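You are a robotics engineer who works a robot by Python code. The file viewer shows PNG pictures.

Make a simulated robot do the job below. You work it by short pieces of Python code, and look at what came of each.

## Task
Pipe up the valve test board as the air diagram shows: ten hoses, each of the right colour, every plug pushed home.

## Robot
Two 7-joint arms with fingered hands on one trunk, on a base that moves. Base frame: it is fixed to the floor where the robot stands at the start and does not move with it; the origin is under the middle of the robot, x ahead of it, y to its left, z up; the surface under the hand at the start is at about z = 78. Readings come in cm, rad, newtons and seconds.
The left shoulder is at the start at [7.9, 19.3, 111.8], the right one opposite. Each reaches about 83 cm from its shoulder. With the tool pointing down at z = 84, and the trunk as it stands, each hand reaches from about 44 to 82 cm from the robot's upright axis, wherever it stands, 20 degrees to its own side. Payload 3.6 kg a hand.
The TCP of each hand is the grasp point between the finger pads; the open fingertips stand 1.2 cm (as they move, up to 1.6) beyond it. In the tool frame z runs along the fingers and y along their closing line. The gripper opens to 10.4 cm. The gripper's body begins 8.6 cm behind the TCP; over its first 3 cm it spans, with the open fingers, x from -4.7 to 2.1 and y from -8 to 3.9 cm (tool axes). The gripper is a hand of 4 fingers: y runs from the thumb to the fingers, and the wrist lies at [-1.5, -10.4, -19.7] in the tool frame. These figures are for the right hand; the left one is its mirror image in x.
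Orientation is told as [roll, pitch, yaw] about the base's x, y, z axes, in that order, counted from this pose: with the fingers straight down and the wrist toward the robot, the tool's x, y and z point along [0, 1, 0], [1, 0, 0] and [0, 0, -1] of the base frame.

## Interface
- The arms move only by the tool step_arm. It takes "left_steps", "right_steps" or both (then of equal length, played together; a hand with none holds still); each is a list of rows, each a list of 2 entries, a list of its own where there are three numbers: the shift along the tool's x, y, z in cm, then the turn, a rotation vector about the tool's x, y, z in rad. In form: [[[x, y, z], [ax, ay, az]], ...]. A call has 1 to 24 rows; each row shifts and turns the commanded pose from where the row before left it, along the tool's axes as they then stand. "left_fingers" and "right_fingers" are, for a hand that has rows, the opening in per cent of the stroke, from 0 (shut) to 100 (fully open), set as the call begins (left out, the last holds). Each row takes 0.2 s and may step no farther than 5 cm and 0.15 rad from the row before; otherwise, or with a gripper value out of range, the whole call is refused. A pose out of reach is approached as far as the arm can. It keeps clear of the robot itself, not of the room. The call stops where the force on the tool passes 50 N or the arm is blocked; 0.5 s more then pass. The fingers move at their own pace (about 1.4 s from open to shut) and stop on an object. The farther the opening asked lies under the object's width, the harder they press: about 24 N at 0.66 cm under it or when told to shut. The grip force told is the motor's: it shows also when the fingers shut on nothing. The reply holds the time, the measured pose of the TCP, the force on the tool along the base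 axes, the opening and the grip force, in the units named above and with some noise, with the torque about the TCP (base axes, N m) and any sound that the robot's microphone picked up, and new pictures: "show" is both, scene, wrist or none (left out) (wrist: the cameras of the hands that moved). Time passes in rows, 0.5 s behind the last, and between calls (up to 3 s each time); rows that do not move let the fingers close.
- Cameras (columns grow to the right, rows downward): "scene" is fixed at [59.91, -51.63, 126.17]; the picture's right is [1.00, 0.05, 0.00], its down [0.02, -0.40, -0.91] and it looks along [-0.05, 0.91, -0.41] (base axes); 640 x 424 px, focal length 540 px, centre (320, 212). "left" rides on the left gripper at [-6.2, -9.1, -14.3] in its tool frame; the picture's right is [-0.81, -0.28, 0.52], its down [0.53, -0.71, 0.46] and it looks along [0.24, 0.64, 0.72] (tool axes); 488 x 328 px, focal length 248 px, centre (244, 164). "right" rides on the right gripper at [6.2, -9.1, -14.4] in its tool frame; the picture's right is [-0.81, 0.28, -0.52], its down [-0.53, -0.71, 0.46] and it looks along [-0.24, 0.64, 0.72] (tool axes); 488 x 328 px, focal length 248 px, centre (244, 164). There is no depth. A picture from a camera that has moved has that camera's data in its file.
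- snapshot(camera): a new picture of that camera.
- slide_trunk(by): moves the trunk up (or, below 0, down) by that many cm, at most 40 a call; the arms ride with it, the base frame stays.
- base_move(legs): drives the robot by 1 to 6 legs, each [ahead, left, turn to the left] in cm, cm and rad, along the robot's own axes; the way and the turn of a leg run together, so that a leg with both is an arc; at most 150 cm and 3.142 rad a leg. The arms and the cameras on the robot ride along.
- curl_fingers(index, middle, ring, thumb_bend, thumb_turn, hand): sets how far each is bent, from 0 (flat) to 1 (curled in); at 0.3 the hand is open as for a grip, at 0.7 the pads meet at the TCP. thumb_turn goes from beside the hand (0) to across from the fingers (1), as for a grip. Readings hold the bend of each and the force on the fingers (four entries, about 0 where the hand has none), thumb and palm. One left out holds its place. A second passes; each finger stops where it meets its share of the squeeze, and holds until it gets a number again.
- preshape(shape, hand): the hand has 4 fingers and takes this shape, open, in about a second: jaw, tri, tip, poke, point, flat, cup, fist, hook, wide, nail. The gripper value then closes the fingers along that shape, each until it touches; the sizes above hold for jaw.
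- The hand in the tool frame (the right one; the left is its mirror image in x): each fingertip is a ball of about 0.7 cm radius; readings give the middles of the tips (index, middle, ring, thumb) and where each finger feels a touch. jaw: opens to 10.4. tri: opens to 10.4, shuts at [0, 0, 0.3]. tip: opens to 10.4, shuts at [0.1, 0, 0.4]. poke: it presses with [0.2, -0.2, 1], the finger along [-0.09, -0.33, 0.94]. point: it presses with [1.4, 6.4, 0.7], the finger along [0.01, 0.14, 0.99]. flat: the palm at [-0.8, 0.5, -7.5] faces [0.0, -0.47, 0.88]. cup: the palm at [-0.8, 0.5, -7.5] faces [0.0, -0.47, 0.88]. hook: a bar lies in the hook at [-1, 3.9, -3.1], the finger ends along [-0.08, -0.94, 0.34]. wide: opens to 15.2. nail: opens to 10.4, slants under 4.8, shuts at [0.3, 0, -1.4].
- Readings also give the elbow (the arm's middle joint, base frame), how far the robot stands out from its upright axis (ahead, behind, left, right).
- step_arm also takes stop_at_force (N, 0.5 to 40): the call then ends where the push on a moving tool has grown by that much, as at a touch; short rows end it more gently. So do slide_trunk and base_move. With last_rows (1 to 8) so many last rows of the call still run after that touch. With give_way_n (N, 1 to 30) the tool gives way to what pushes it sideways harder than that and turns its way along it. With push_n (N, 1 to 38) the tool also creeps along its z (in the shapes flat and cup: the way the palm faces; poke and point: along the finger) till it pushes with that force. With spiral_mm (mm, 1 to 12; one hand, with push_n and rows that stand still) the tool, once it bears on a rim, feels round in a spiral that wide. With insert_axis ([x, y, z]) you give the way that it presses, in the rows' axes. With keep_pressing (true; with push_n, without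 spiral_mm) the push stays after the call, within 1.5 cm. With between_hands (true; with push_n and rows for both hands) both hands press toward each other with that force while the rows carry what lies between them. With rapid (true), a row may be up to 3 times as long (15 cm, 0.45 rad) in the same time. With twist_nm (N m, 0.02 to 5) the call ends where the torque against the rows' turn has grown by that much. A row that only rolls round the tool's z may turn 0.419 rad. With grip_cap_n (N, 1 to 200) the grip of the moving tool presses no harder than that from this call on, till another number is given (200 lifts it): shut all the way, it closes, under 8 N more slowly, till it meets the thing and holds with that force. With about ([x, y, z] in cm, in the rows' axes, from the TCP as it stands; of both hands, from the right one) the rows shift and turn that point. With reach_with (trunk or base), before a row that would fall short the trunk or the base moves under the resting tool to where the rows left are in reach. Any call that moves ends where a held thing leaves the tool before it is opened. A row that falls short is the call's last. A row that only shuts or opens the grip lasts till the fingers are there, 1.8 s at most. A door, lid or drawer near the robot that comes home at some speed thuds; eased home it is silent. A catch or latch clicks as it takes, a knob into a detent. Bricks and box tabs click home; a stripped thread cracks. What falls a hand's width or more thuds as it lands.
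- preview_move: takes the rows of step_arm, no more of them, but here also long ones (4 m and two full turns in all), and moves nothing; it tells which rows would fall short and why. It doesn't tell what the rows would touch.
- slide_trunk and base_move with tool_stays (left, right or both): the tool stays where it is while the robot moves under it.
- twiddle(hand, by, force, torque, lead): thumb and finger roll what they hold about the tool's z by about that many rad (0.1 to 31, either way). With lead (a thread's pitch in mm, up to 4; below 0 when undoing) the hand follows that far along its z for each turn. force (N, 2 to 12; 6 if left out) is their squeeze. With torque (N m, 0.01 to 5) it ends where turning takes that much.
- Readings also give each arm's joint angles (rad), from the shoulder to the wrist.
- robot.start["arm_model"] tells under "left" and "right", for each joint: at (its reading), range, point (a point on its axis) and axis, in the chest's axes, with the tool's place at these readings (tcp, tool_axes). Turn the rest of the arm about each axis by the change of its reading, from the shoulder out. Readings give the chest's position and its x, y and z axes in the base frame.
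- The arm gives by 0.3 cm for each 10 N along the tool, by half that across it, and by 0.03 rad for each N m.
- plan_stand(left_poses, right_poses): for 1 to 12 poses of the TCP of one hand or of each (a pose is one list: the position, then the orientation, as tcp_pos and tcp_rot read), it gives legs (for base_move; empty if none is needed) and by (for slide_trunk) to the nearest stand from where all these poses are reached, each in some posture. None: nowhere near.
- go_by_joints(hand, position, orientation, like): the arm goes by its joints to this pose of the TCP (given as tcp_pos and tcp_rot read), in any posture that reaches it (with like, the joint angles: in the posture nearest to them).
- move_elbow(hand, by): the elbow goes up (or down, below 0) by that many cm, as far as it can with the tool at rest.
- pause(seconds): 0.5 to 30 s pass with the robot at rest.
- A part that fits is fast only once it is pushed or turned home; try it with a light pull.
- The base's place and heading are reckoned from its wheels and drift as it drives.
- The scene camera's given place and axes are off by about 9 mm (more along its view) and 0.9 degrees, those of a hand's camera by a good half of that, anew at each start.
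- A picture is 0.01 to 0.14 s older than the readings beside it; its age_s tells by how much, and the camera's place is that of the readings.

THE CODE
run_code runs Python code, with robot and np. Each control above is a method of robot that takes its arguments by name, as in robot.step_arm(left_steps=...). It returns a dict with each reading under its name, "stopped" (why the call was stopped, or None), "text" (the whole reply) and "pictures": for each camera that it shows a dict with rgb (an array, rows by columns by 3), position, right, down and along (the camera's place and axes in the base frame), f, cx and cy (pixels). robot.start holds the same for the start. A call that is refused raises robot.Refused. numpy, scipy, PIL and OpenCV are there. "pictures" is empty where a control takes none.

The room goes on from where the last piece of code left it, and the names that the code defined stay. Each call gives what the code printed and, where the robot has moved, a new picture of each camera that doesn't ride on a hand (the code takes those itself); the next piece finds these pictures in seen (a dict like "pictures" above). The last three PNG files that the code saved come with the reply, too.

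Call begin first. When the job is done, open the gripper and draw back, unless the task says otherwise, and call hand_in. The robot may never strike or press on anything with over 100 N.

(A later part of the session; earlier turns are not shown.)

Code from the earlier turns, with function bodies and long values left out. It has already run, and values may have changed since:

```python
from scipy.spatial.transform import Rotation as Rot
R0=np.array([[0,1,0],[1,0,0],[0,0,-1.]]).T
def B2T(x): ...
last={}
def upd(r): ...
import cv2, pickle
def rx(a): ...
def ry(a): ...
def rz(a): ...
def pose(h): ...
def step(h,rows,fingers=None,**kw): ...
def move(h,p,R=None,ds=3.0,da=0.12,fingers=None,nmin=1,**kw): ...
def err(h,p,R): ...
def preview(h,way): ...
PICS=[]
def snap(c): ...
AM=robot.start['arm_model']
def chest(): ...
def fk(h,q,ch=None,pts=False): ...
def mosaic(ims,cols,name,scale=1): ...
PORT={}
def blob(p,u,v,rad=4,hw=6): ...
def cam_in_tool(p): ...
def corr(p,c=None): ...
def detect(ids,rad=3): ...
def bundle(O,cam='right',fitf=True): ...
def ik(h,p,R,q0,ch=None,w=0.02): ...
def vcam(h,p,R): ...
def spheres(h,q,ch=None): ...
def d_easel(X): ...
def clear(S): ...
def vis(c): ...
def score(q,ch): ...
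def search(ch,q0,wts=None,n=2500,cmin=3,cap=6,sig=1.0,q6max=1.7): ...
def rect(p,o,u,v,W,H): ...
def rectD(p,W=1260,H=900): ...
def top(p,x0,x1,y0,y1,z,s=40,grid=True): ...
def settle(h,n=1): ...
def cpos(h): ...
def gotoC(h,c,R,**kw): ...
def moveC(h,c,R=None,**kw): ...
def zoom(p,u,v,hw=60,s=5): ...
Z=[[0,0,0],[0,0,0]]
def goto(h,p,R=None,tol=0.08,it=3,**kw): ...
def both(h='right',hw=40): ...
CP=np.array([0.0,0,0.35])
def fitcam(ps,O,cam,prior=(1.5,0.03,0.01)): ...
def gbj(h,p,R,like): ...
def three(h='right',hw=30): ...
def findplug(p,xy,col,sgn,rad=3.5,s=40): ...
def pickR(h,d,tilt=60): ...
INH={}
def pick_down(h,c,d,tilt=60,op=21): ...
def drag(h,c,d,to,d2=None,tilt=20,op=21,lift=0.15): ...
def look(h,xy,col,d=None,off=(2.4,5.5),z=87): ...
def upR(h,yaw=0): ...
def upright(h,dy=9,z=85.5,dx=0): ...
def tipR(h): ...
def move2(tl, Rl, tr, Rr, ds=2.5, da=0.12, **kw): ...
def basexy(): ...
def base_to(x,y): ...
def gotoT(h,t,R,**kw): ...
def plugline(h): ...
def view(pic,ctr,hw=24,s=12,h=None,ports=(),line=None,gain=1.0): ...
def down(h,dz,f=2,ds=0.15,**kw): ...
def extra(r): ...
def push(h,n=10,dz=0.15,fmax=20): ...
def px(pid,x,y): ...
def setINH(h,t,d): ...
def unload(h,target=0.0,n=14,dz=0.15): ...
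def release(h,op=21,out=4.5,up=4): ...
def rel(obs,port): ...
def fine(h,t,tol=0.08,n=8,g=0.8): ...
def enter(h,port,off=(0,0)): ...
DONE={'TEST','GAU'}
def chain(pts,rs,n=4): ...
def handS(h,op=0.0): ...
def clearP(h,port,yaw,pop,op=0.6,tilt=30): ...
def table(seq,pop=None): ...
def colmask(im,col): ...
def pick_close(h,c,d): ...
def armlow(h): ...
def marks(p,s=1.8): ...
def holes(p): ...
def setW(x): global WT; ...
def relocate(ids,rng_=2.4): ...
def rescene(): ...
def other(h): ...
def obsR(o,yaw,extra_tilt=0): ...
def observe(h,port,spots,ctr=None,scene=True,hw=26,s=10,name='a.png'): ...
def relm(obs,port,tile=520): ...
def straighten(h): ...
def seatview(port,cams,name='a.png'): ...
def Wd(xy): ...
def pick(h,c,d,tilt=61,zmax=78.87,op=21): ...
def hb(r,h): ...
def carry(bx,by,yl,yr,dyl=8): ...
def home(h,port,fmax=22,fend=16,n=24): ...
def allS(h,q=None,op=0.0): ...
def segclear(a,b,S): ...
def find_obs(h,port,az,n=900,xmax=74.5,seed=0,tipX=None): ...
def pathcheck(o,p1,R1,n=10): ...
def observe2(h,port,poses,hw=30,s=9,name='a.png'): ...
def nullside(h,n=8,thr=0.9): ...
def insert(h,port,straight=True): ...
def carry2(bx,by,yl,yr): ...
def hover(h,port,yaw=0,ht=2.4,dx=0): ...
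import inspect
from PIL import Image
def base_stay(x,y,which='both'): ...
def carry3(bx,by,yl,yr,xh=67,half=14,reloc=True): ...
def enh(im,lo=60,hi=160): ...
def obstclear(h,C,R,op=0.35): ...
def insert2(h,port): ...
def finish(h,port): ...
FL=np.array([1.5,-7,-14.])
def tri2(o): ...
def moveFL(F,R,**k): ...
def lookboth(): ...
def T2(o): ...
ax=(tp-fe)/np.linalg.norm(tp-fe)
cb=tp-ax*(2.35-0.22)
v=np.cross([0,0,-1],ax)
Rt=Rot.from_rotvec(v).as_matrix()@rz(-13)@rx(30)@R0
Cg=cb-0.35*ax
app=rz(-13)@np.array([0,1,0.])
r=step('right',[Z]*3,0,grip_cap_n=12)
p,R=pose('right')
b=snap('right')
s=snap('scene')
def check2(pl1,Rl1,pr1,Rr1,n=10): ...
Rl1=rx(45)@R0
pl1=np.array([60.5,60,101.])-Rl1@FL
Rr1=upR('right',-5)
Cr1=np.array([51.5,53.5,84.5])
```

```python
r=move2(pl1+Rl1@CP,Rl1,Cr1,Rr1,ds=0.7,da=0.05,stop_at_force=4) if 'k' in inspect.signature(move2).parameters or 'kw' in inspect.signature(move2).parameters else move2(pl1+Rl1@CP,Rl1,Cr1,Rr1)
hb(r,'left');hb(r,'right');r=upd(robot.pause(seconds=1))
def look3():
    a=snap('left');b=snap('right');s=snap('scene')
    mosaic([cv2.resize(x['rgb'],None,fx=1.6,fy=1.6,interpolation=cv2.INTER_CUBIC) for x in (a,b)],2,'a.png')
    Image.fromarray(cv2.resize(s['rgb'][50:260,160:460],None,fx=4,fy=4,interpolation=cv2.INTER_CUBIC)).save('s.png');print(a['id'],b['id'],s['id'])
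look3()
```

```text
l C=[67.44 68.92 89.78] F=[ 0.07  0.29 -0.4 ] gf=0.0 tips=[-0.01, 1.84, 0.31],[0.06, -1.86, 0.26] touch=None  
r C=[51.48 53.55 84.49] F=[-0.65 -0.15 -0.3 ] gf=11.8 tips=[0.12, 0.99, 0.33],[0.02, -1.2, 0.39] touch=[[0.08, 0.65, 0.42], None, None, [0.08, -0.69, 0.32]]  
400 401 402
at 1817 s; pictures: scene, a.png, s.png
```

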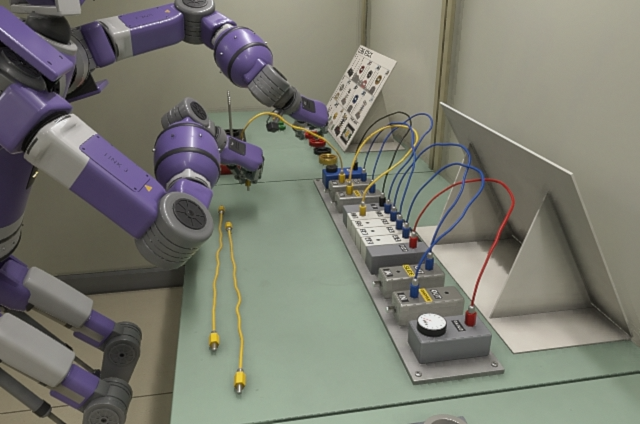

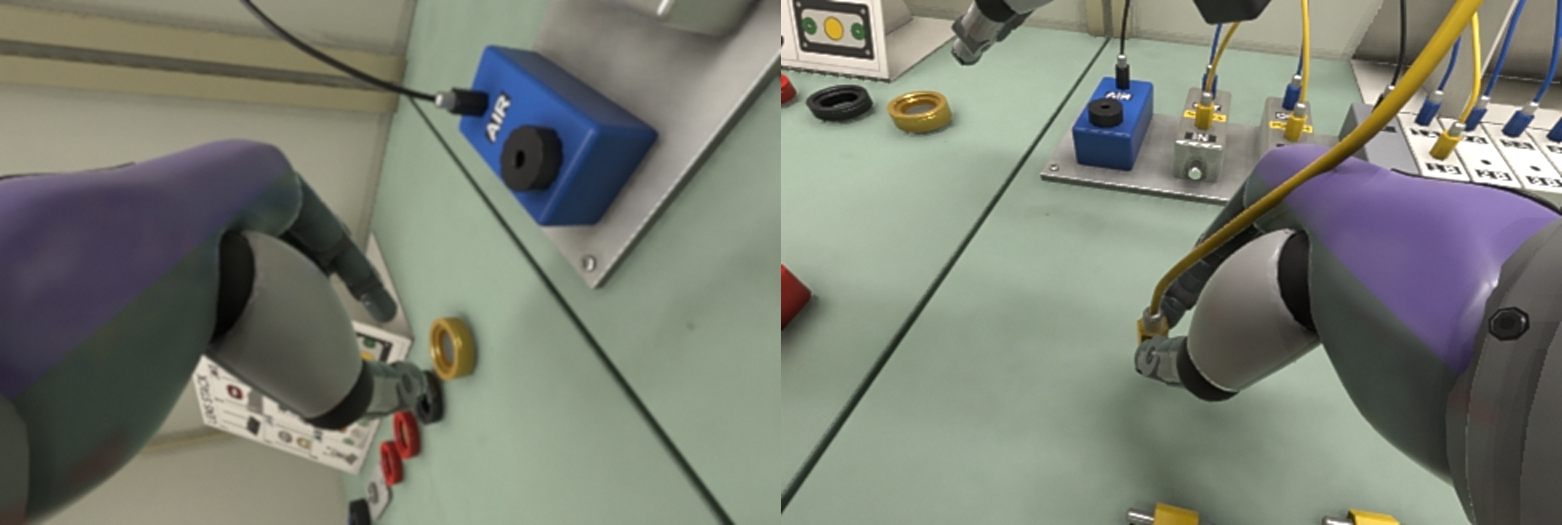

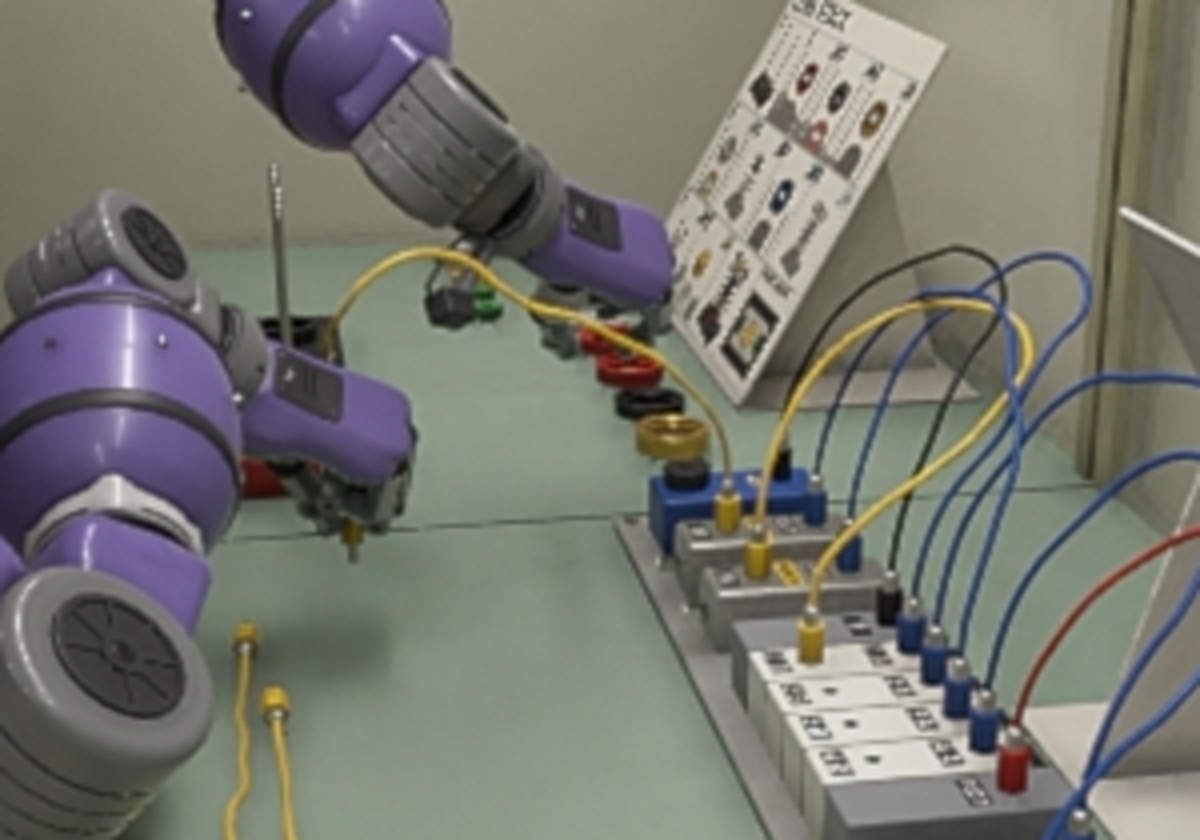

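```python
moveFL([58,66,103],rx(45)@R0)
r=moveC('right',[55,44,87],upR('right',-5),ds=1.2);hb(r,'right')
r=moveC('right',[63,31,89],upR('right',-10),ds=1.2);hb(r,'right')
r=upd(robot.pause(seconds=1));look3()
```

```text
l C=[65.06 75.28 91.95] F=[ 0.26  0.25 -0.6 ] gf=0.0 tips=[-0.01, 1.84, 0.31],[0.06, -1.86, 0.26] touch=None  
r C=[55.03 44.02 87.04] F=[-0.54  0.75 -0.6 ] gf=12.0 tips=[0.12, 0.99, 0.33],[0.1, -1.28, 0.24] touch=[[0.07, 0.56, 0.31], None, None, [0.12, -0.71, 0.28]]  
r C=[62.91 30.99 89.17] F=[ 0.1  -0.44 -0.1 ] gf=11.9 tips=[0.12, 0.99, 0.33],[0.06, -1.13, 0.27] touch=[[0.13, 0.6, 0.41], None, None, [-0.05, -0.71, 0.33]]  
403 404 405
at 1827 s; pictures: scene, a.png, s.png
```

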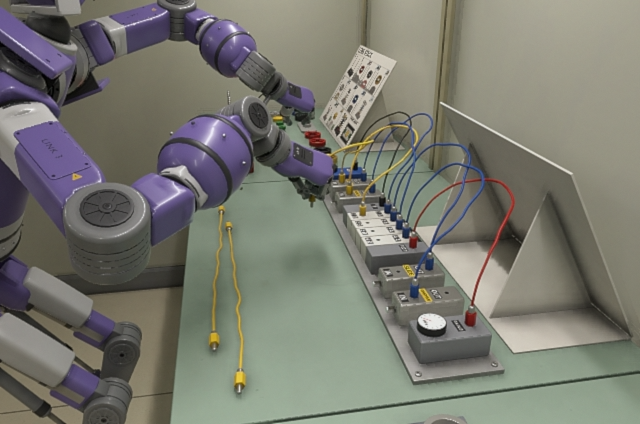

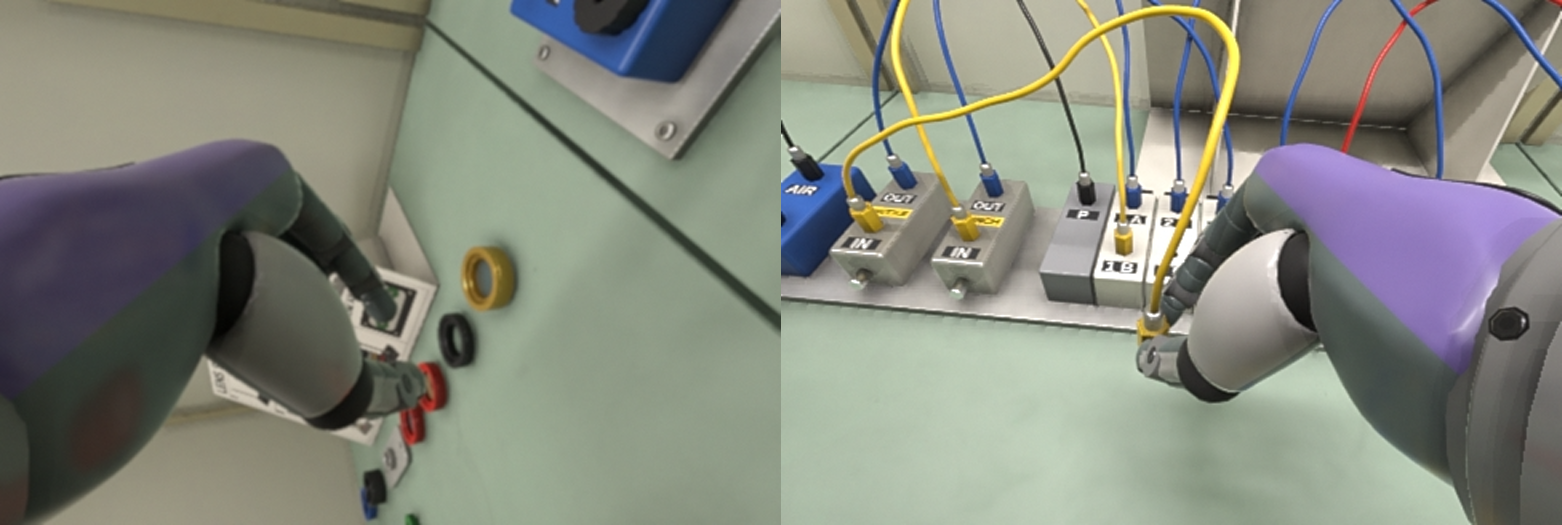

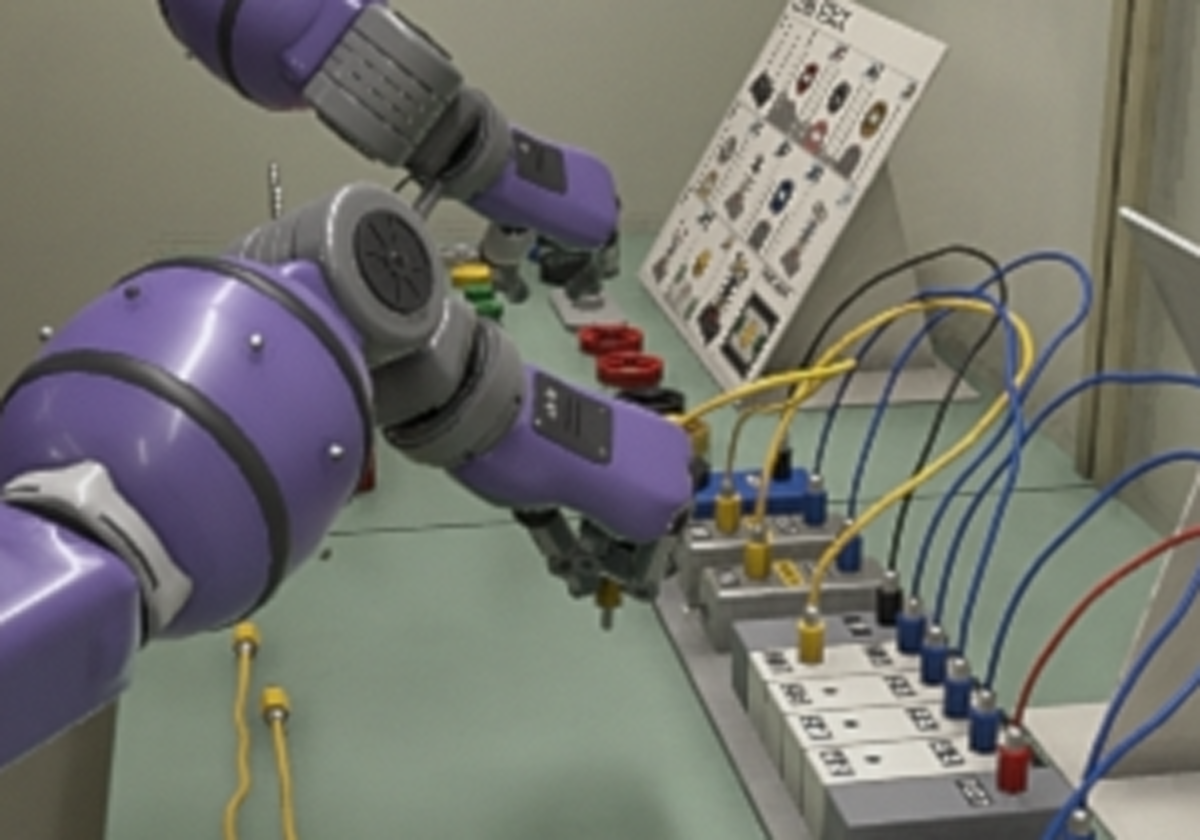

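```python
r=moveC('left',[57,56,92],R0,ds=2);
r=moveC('right',[66,27.3,89.5],upR('right',-25),ds=1.2);hb(r,'right')
hover('right','B3',yaw=-25,ht=1.6)
ims=observe('right','B3',[(-14,10,88,-20,10),(-8,14,89,10,5)],hw=30,s=9)
print([p['id'] for p in PICS[-3:]])
```

```text
r C=[66.09 27.36 89.44] F=[-0.77 -0.23 -0.5 ] gf=11.6 tips=[0.12, 0.99, 0.33],[0.01, -1.21, 0.21] touch=[[0.1, 0.62, 0.45], None, None, [0.13, -0.64, 0.34]]  
r C=[73.82 27.37 86.66] F=[ 0.39 -0.51 -0.2 ] gf=11.3 tips=[0.39, 1.0, 0.45],[0.3, -1.17, 0.23] touch=[[0.3, 0.63, 0.42], None, None, [0.3, -0.68, 0.25]]  
tile 540 pred [0.01 0.07 1.57]
[406, 407, 408]
at 1842 s; pictures: scene, a.png
```

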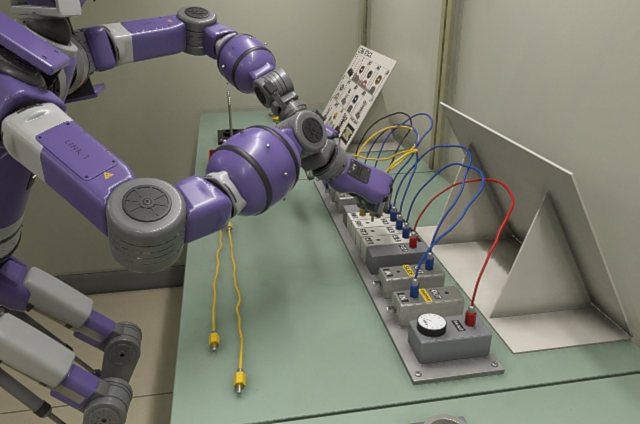

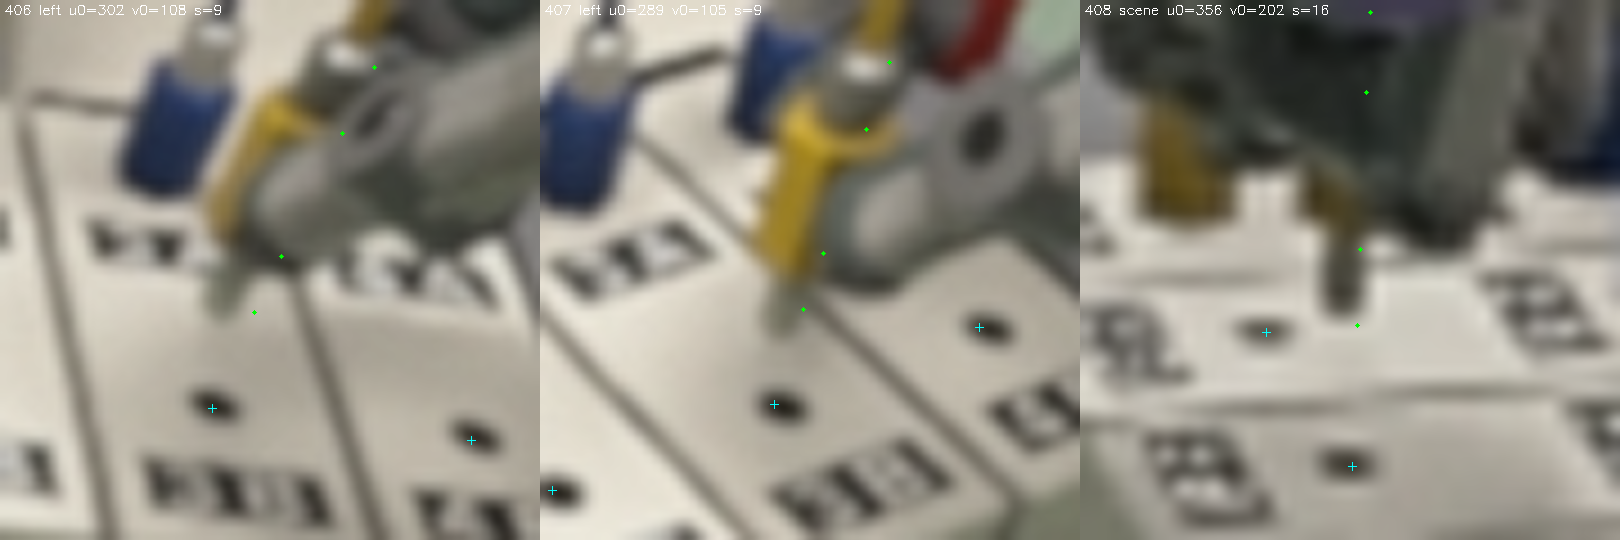

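```python
t,d=relm({406:((216,406),(223,302),(343,56)),407:((783,407),(782,318),(868,64)),408:((1348,465),(1342,300),None)},'B3',540)
setINH('right',t,d)
fine('right',PORT['B3']+[0,0,0.6]);r=settle('right',2);hb(r,'right')
a=snap('left');s=snap('scene');fr=['B2','B3','B4']
mosaic([view(a,PORT['B3']+[0,0,1.5],30,9,h='right',ports=fr),view(s,PORT['B3']+[0,0,1.5],18,15,h='right',ports=fr)],2,'a.png')
```

```text
tip-port [-0.01  0.58  1.86] [array([-0. , -0.2]), array([0.1, 0.1]), array([-0. ,  0.1])] dir [-0.01  0.02 -1.  ]
INH right (array([-0.74, -0.17,  2.77]), array([-0.5 , -0.01,  0.87]))
fine 1 [0.03 0.07 0.17]
r C=[73.88 26.85 85.85] F=[-0.36 -0.22 -0.1 ] gf=11.6 tips=[0.39, 1.0, 0.45],[0.43, -1.32, 0.35] touch=[[0.37, 0.56, 0.38], None, None, [0.38, -0.71, 0.26]]
at 1843 s; pictures: scene, a.png
```

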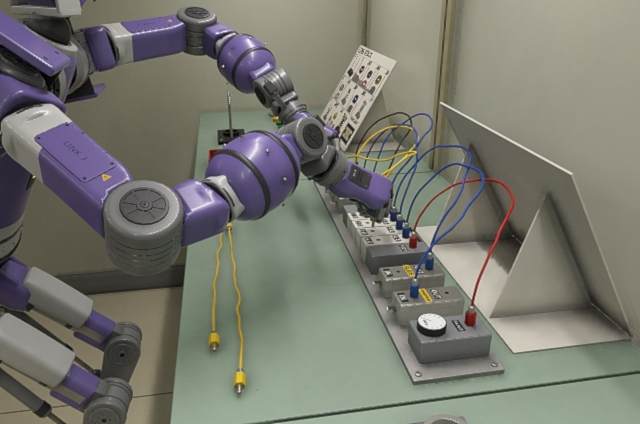

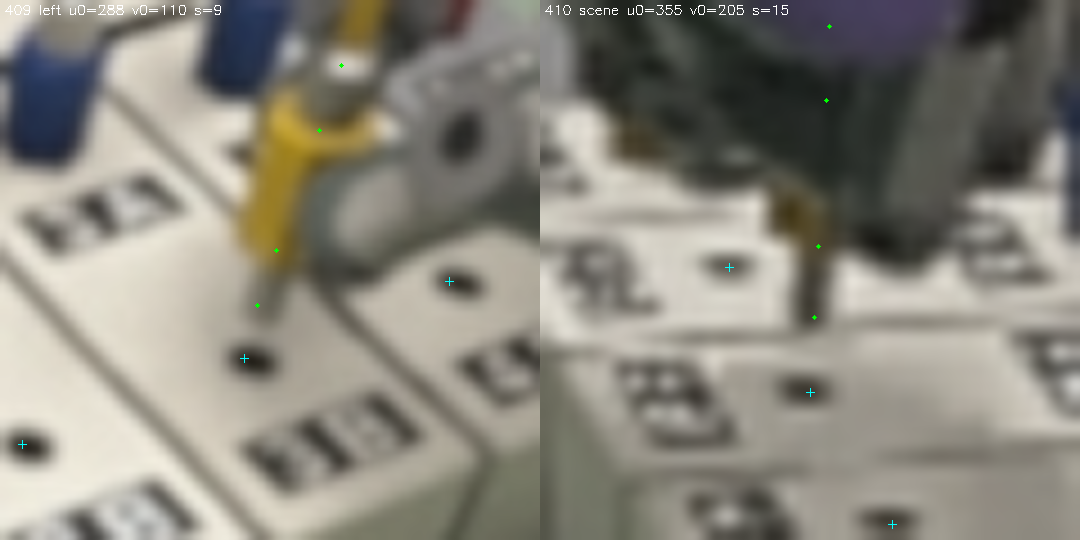

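```python
ok=insert2('right','B3');print(ok)
a=snap('left');s=snap('scene')
mosaic([view(a,PORT['B3']+[0,0,1.5],30,9),view(s,PORT['B3']+[0,0,1.5],18,15)],2,'a.png')
```

```text
fine 5 [0.04 0.09 0.08]
r C=[73.92 26.83 84.94] F=[-0.32  0.8   0.  ] gf=12.3 tips=[0.27, 0.88, 0.35],[0.19, -1.41, 0.32] touch=[[0.28, 0.42, 0.44], None, None, [0.2, -0.73, 0.36]] stopped in row 5 (right hand): the force on the tool changed by as muc 
tip [ 0.07  0.04 -0.12]
NOT IN -0.11818593183285486
False
at 1848 s; pictures: scene, a.png
```

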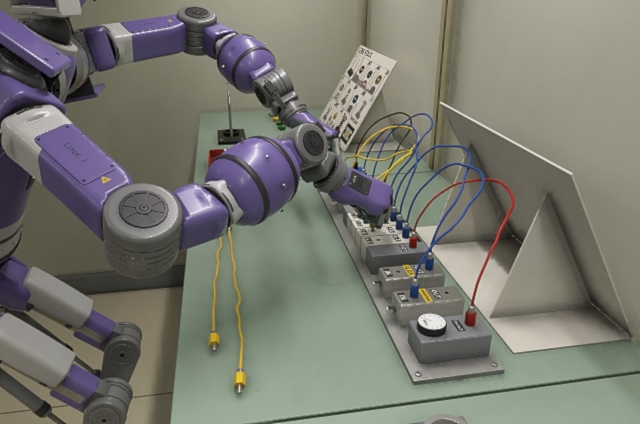

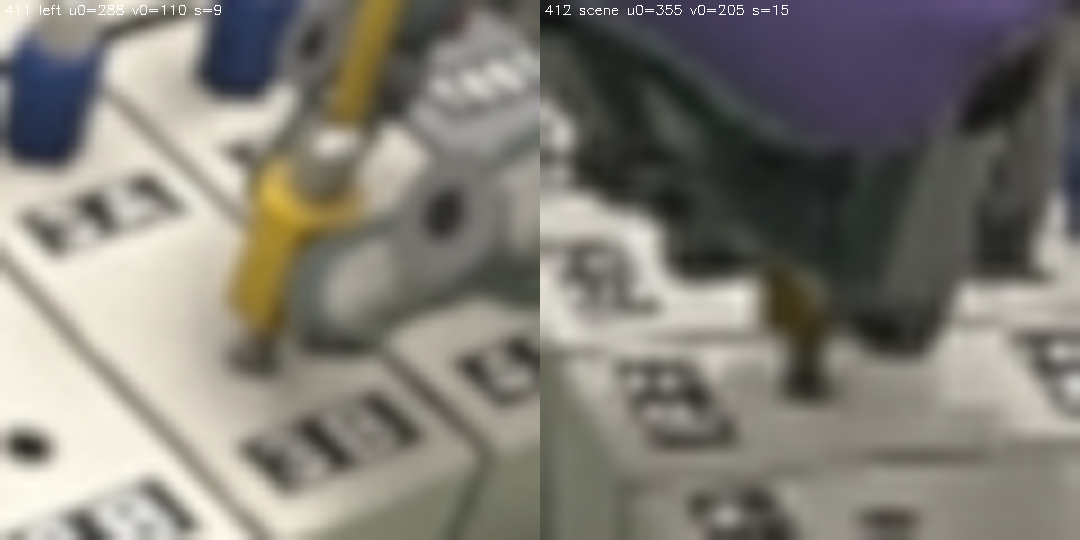

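```python
t0,d0=plugline('right');setINH('right',t0-0.22*d0+[0,0,-0.25],d0)
ok=finish('right','B3');print(ok)
a=snap('left');s=snap('scene')
mosaic([view(a,PORT['B3']+[0,0,1.5],30,9),view(s,PORT['B3']+[0,0,1.5],18,15)],2,'a.png')
```

```text
INH right (array([-0.86, -0.17,  2.98]), array([-0.5 , -0.01,  0.87]))
-0.63:3 -0.71:4 -0.76:6 -0.86:4 -0.88:7 -0.91:9 -0.94:10 -1.06:12 -1.24:13 -1.56:10['heard: snap'] -1.59:12 -1.57:14 -1.58:15 -1.61:18
end [ 0.04  0.2  -1.61] [ 1.72 -0.11 17.8 ] [25.9, 0.0, 0.0, 0.0, 26.2, 0.1] [[0.09, 0.58, 0.26], None, None, [0.08, -0.77, 0.35]]
unloaded [73.83 27.1  83.78] [0.66 2.31 0.5 ] 24.0 []
unloaded [73.73 26.98 83.72] [ 2.25  2.96 -4.2 ] 24.3 []
True
at 1865 s; pictures: scene, a.png
```

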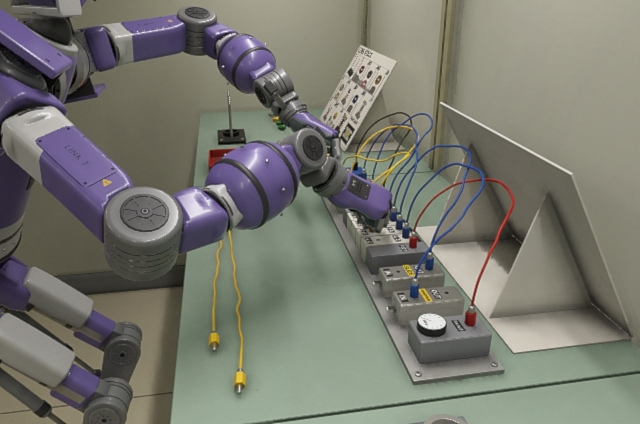

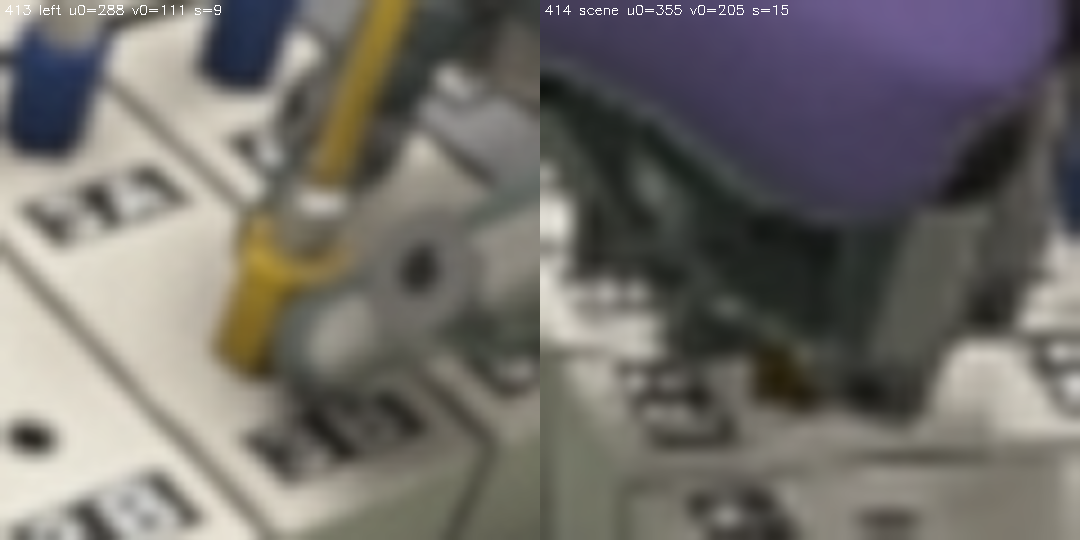

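```python
r=moveC('left',[59,46,91],R0)
release('right',op=19)
r=moveC('right',[63,cpos('right')[1]-3,90],ds=1.5,stop_at_force=5);hb(r,'right')
r=move2([59,54,92],R0,[59,20,92],R0)
s=snap('scene');Image.fromarray(cv2.resize(s['rgb'][80:400,280:560],None,fx=3,fy=3,interpolation=cv2.INTER_CUBIC)).save('s.png')
base_to(-5,24)
r=move2([49,56,90],R0,[49,-9,90],R0);r=upd(robot.pause(seconds=0.5))
a=snap('left');b=snap('right')
mosaic([top(a,39,55,32,58,78.6,24),top(b,39,55,-11,15,78.6,24)],2,'a.png')
```

```text
r C=[71.91 22.71 88.2 ] F=[-0.15  0.65 -0.6 ] gf=0.0 tips=[-0.05, 1.68, 0.41],[-0.02, -1.8, 0.32] touch=None  
r C=[62.88 19.91 89.88] F=[-0.29 -0.34 -1.  ] gf=0.1 tips=[-0.05, 1.68, 0.41],[-0.02, -1.8, 0.32] touch=None  
base [-5.39 23.23] 1.626085791453734 None
at 1884 s; pictures: scene, s.png, a.png
```

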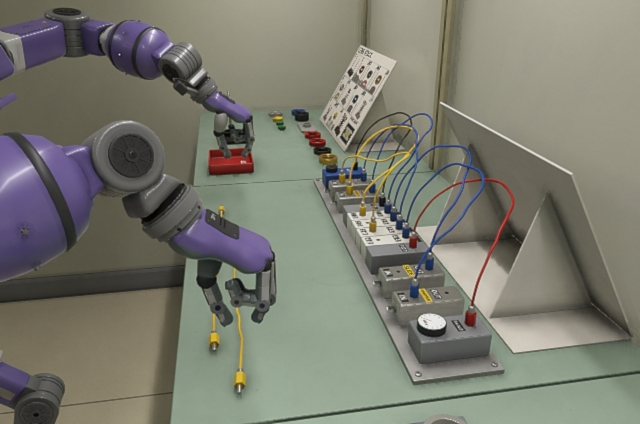

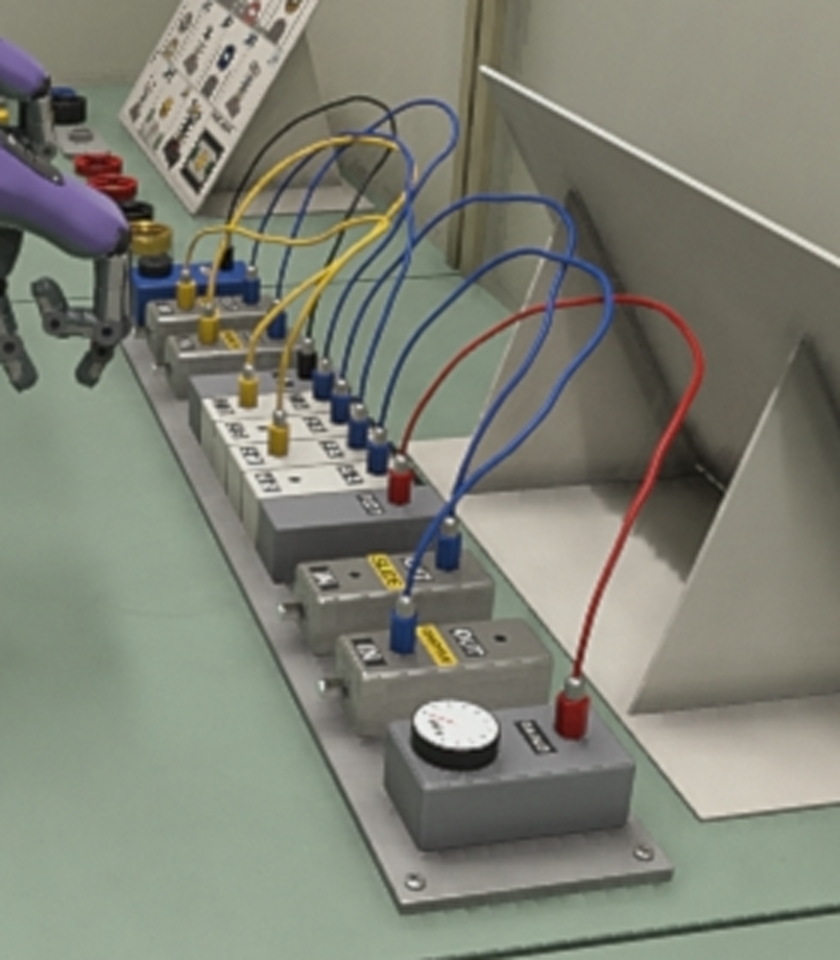

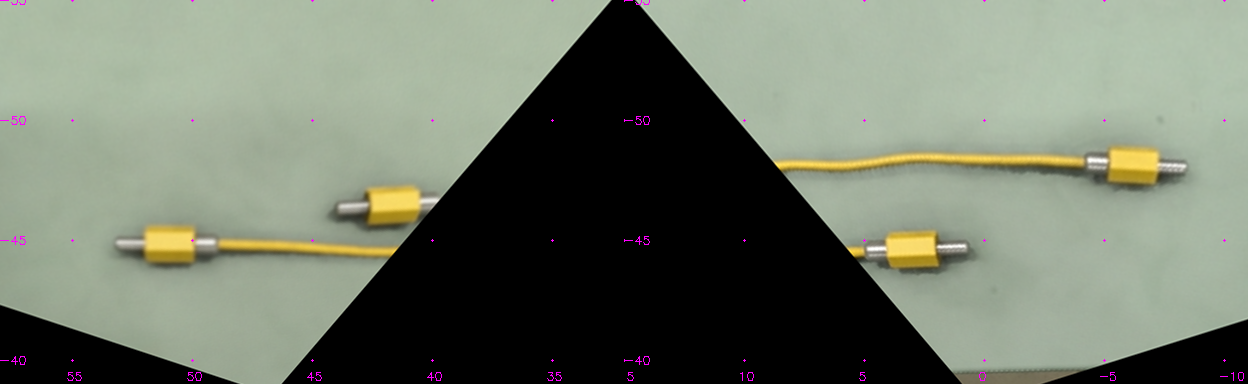

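```python
base_to(-7.5,27)
cl,dl,im1=look('left',[44.9,51],'yellow');cr,dr,im2=look('right',[44.6,3],'yellow')
mosaic([im1,im2],2,'b.png')
i1=pick('right',cr,dr)
upright('right',dy=5.5)
cl2,dl2,im1=findplug(snap('left'),cl,'yellow',1);print(cl2,dl2)
b=snap('right')
mosaic([cv2.resize(i1[0],(328,328)),cv2.resize(im1,(328,328)),b['rgb']],3,'a.png')
```

```text
base [-7.88 26.76] 1.5687900119406517 None
left yellow [44.67 51.04] [-0.01  1.  ]
right yellow [44.41  3.02] [ 0.03 -1.  ]
arm low 89.45868852978413 [1.997, 0.581, -1.984, 1.955, 0.424, -2.005, 1.047]
STOPPED stopped in row 12 (right hand): the force on the tool changed by as much as was asked; the commanded pose now lies on the row's line, as far along as the tool got
r C=[44.19  3.49 78.73] F=[-0.39  0.51  1.7 ] gf=0.0 tips=[-0.06, 1.77, 0.48],[-0.12, -1.92, 0.28] touch=[None, None, None, [0.38, -2.12, 1.07]] stopped in row 12 (right hand): the force on the tool changed by as mu 
target [44.4   3.42]
r C=[44.17  3.46 78.78] F=[ 0.13 -0.75  2.1 ] gf=3.9 tips=[0.12, 1.27, 0.38],[0.0, -1.23, 0.32] touch=[[0.22, 0.97, 0.61], None, None, [0.15, -0.75, 0.4]]  
r C=[44.25  3.6  79.52] F=[ 0.15 -0.24 -0.1 ] gf=2.8 tips=[-0.01, 1.34, 0.56],[0.0, -1.23, 0.32] touch=[[0.0, 0.79, 0.39], None, None, [0.13, -0.65, 0.49]]  
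r C=[44.26  3.61 79.52] F=[ 0.15 -0.24 -0.6 ] gf=5.5 tips=[0.12, 1.17, 0.4],[0.11, -1.19, 0.38] touch=[[-0.02, 0.82, 0.22], None, None, [0.2, -0.66, 0.4]]  
r C=[44.4   9.01 85.56] F=[-0.07  0.12  0.  ] gf=5.5 tips=[0.12, 1.17, 0.4],[0.11, -1.19, 0.38] touch=[[0.0, 0.73, 0.38], None, None, [0.21, -0.72, 0.44]]  
[44.69 51.54] [-0.02  1.  ]
at 1911 s; pictures: scene, b.png, a.png
```

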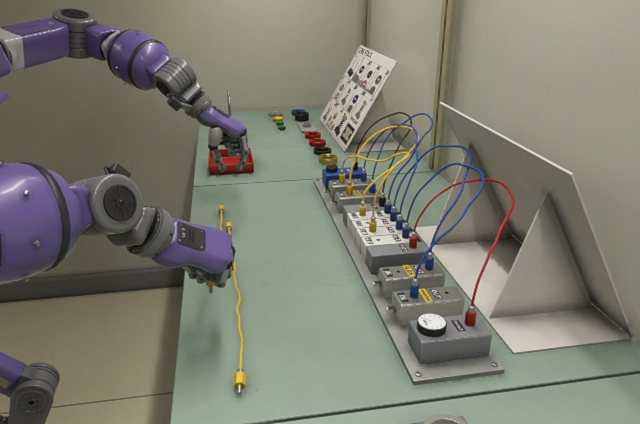

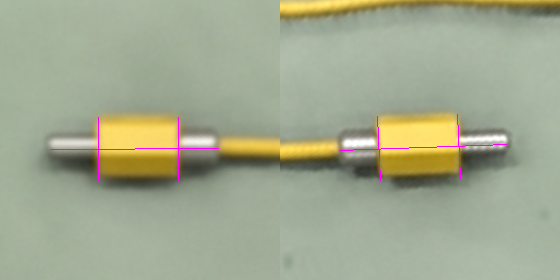

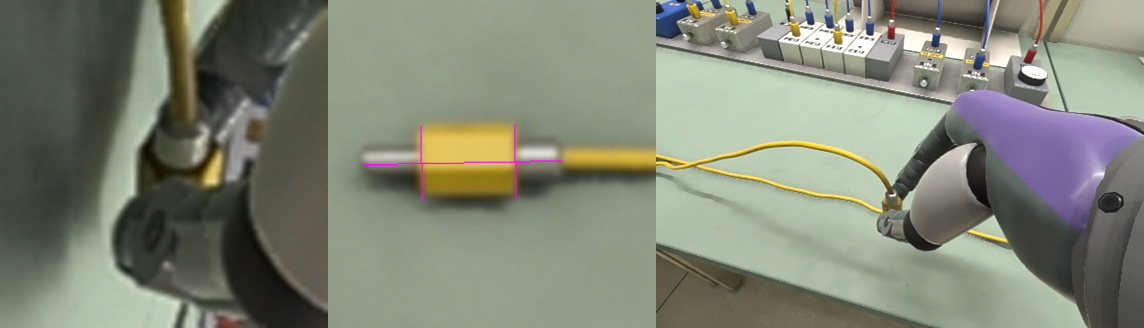

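```python
i1=pick('left',cl2,dl2)
upright('left',dy=9,z=87)
a=snap('left');b=snap('right')
mosaic([cv2.resize(i1[0],(328,328)),a['rgb'],b['rgb']],3,'a.png')
for y in (20,10,0,-10,-20,-35): print(y,np.round(clearP('right','GRO',y,DONE,.4),2),np.round(clearP('right','GRO',y,DONE,.4,tilt=22),2))
for y in (-80,-90,-95,-100,-110): print(y,np.round(clearP('left','B4',y,DONE,.35),2))
```

```text
arm low 89.44863725143476 [2.265, 0.335, -2.318, 1.857, 0.754, -1.806, 1.299]
STOPPED stopped in row 11 (left hand): the force on the tool changed by as much as was asked; the commanded pose now lies on the row's line, as far along as the tool got
l C=[44.71 51.21 78.67] F=[-0.07 -0.29  2.  ] gf=9.1 tips=[-0.08, 1.26, 0.33],[-0.03, -1.21, 0.26] touch=[[-0.11, 1.05, 0.45], None, None, [-0.05, -0.65, 0.17]] stopped in row 11 (left hand): the force on the tool changed by as muc 
target [44.7  51.14]
l C=[44.7  51.22 78.67] F=[-0.33 -0.54  1.9 ] gf=3.1 tips=[-0.04, 1.43, 0.26],[0.06, -1.28, 0.18] touch=[[-0.18, 1.14, 0.62], None, None, [-0.1, -0.69, 0.3]]  
l C=[44.57 51.16 79.4 ] F=[ 0.1  -0.02 -0.4 ] gf=2.9 tips=[-0.02, 1.41, 0.37],[0.06, -1.28, 0.18] touch=[[-0.01, 0.76, 0.36], None, None, [-0.2, -0.7, 0.36]]  
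l C=[44.58 51.16 79.4 ] F=[-0.51  0.02 -0.4 ] gf=5.3 tips=[-0.04, 1.24, 0.38],[0.05, -1.2, 0.17] touch=[[-0.16, 0.84, 0.29], None, None, [-0.24, -0.68, 0.4]]  
l C=[44.52 42.12 86.98] F=[0.19 0.37 0.7 ] gf=5.1 tips=[-0.13, 1.34, 0.32],[0.0, -1.15, 0.29] touch=[[-0.14, 0.85, 0.26], None, None, [-0.21, -0.56, 0.36]]  
20 [1.97 0.53] [1.87 1.65]
10 [1.65 0.02] [1.58 1.28]
0 [ 1.34 -0.34] [1.26 0.86]
-10 [ 1.   -0.57] [1.06 0.35]
-20 [ 0.81 -0.54] [ 1.03 -0.13]
-35 [ 0.97 -0.68] [ 1.37 -0.19]
-80 [-0.13 -0.37]
-90 [0.15 0.18]
-95 [0.32 0.45]
-100 [0.42 0.7 ]
-110 [0.69 1.15]
at 1931 s; pictures: scene, a.png
```

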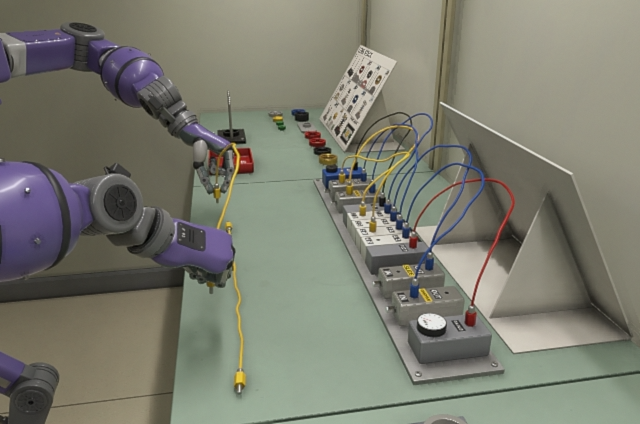

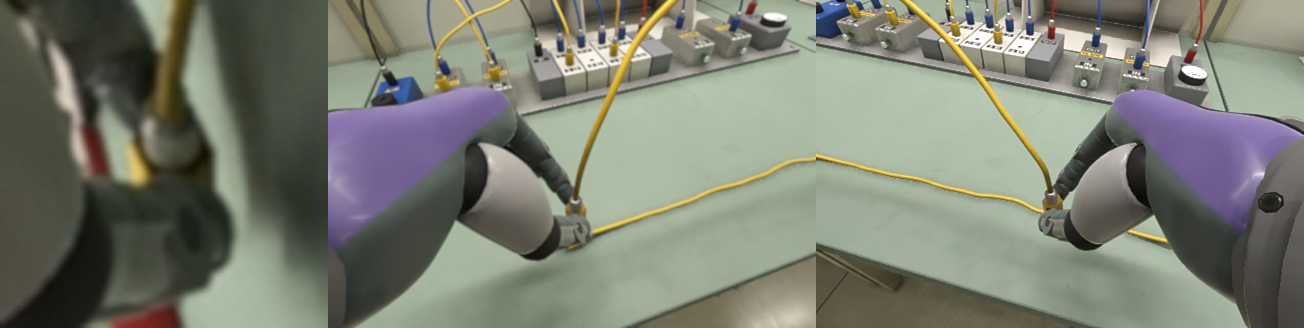

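```python
carry3(11,12,27,-1,xh=66)
q=np.array(last['right_joint angles'])
for y in (0,10,20):
    R=upR('right',y);qq,e=ik('right',PORT['GRO']+[0,0,1.3]-R@CP,R,q);print(y,qq.round(2),round(e,3))
print(np.round(AM['right']['range'],2).T)
```

```text
base [11.35 11.17] 1.7406773504798987 None
l C=[66.04 26.8  90.01] F=[ 0.04  0.61 -0.4 ] gf=6.0 tips=[-0.13, 1.34, 0.32],[0.0, -1.15, 0.29] touch=[[-0.08, 0.8, 0.3], None, None, [-0.18, -0.63, 0.38]]  
r C=[65.99 -0.97 89.91] F=[-0.96  1.98 -0.2 ] gf=5.4 tips=[0.11, 1.28, 0.49],[-0.04, -1.07, 0.33] touch=[[0.01, 0.79, 0.35], None, None, [0.1, -0.54, 0.36]]  
world shift [ 0.83  2.22 -0.02  1.87] score 5.3 7 rms 0.5
0 [ 1.84  0.66 -1.47  1.34  1.2  -0.67  0.98] 0.0
10 [ 1.78  0.62 -1.34  1.21  1.46 -0.72  0.52] 0.0
20 [ 1.74  0.54 -1.17  1.04  1.62 -0.86  0.13] 0.0
[[-1.15 -0.4  -2.57  0.03 -2.86 -2.01 -3.  ]
 [ 2.97  2.57  2.57  2.51  2.86  2.01  3.  ]]
at 1937 s; pictures: scene, b.png
```

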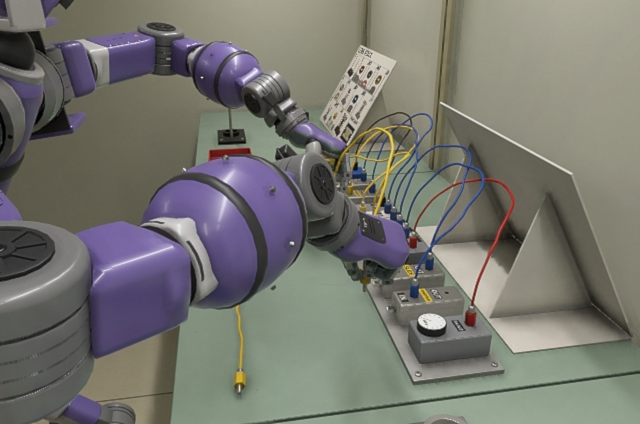

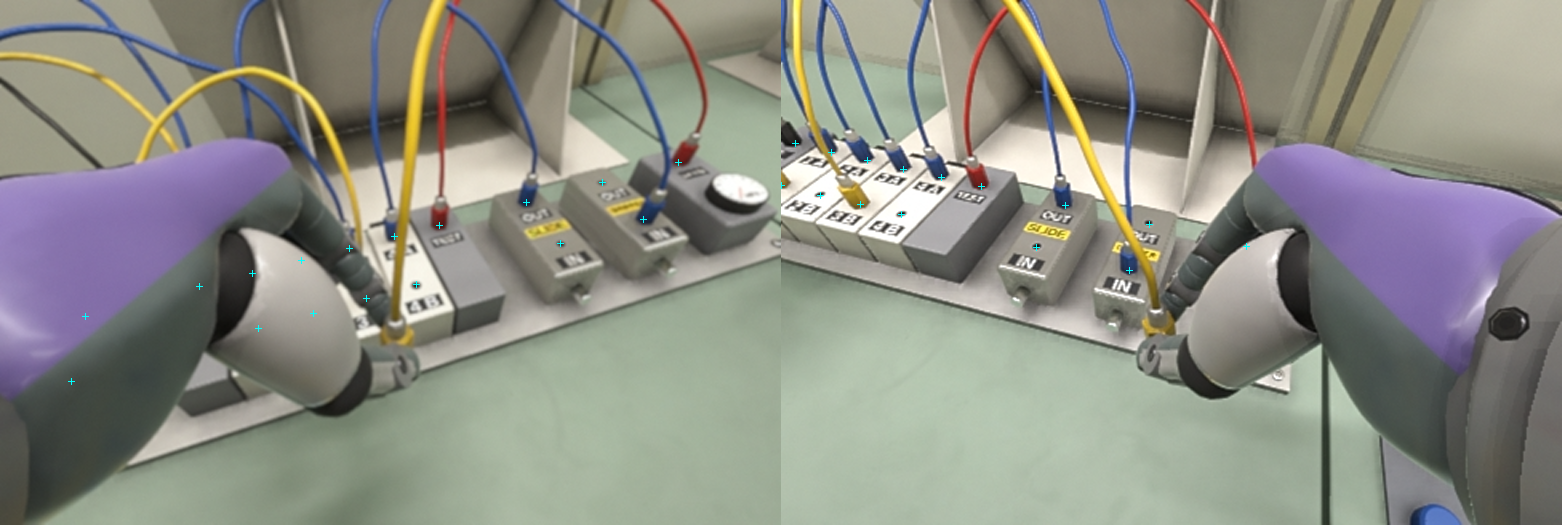

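```python
rescene()
P_=PORT['GRO']
r=move2([68,24,91],upR('left'),[70,P_[1]-3.5,91],upR('right',5),ds=1.5);hb(r,'right')
r=moveC('right',[P_[0],P_[1]-3,90],upR('right',5),ds=1,stop_at_force=4);hb(r,'right')
r=moveC('right',P_+[0,0,5.6],upR('right',5),ds=.7,stop_at_force=4);hb(r,'right')
s=snap('scene');a=snap('left');b=snap('right')
mosaic([cv2.resize(x['rgb'],None,fx=1.6,fy=1.6,interpolation=cv2.INTER_CUBIC) for x in (a,b)],2,'a.png')
```

```text
r C=[69.91  0.64 91.14] F=[-0.71  0.89  0.5 ] gf=5.0 tips=[0.11, 1.28, 0.49],[-0.04, -1.07, 0.33] touch=[[-0.06, 0.82, 0.43], None, None, [0.11, -0.46, 0.43]]  
r C=[80.02  1.19 89.87] F=[ 0.42 -0.41 -0.1 ] gf=5.0 tips=[0.09, 1.19, 0.41],[-0.01, -1.17, 0.29] touch=[[0.01, 0.69, 0.37], None, None, [0.14, -0.6, 0.39]]  
r C=[79.98  4.05 88.06] F=[-0.17  0.14 -1.3 ] gf=5.3 tips=[0.09, 1.19, 0.41],[-0.01, -1.17, 0.29] touch=[[-0.03, 0.66, 0.46], None, None, [0.14, -0.62, 0.38]]
at 1945 s; pictures: scene, a.png
```

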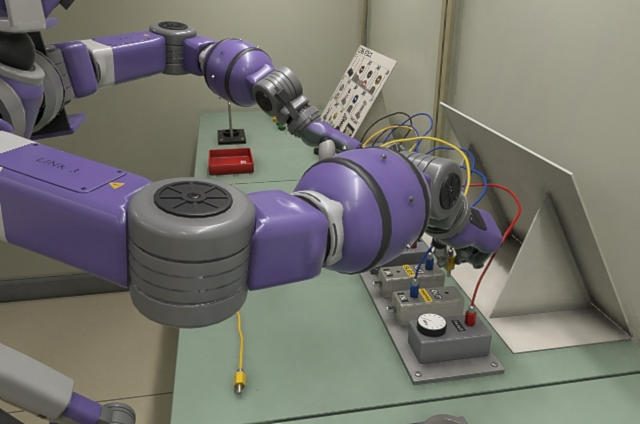

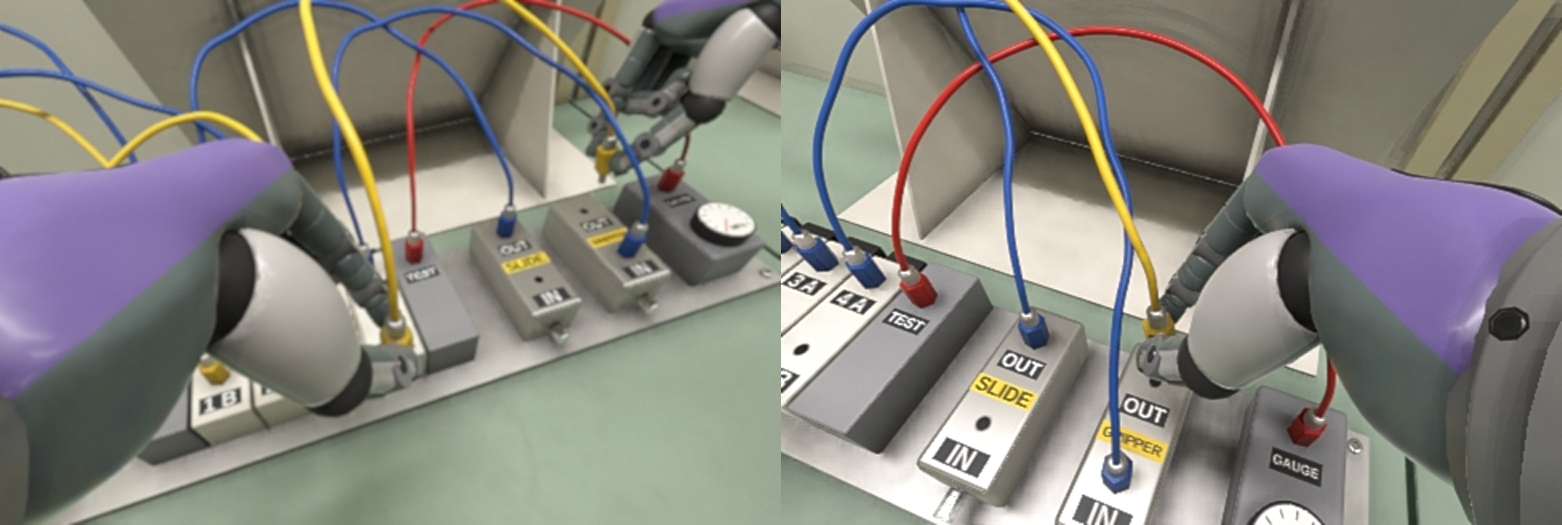

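```python
r=gotoT('right',P_+[0,0,1.6],upR('right',5),tol=.15,it=1);hb(r,'right')
ims=observe('right','GRO',[(-10.5,17,90,15,8),(-13,11,89,-10,10)],hw=30,s=9)
print([p['id'] for p in PICS[-3:]]);hb(last,'left')
```

```text
r C=[80.05  3.95 87.08] F=[-1.    0.14 -0.2 ] gf=6.1 tips=[0.09, 1.19, 0.41],[-0.01, -1.17, 0.29] touch=[[-0.01, 0.76, 0.4], None, None, [0.11, -0.61, 0.34]]  
tile 540 pred [ 0.06 -0.02  1.71]
[434, 435, 436]
l C=[66.67 15.38 89.  ] F=[ 0.58  0.27 -0.7 ] gf=4.9 tips=[-0.08, 1.29, 0.43],[0.09, -1.09, 0.16] touch=[[0.0, 0.8, 0.29], None, None, [-0.08, -0.57, 0.32]]
at 1949 s; pictures: scene, a.png
```

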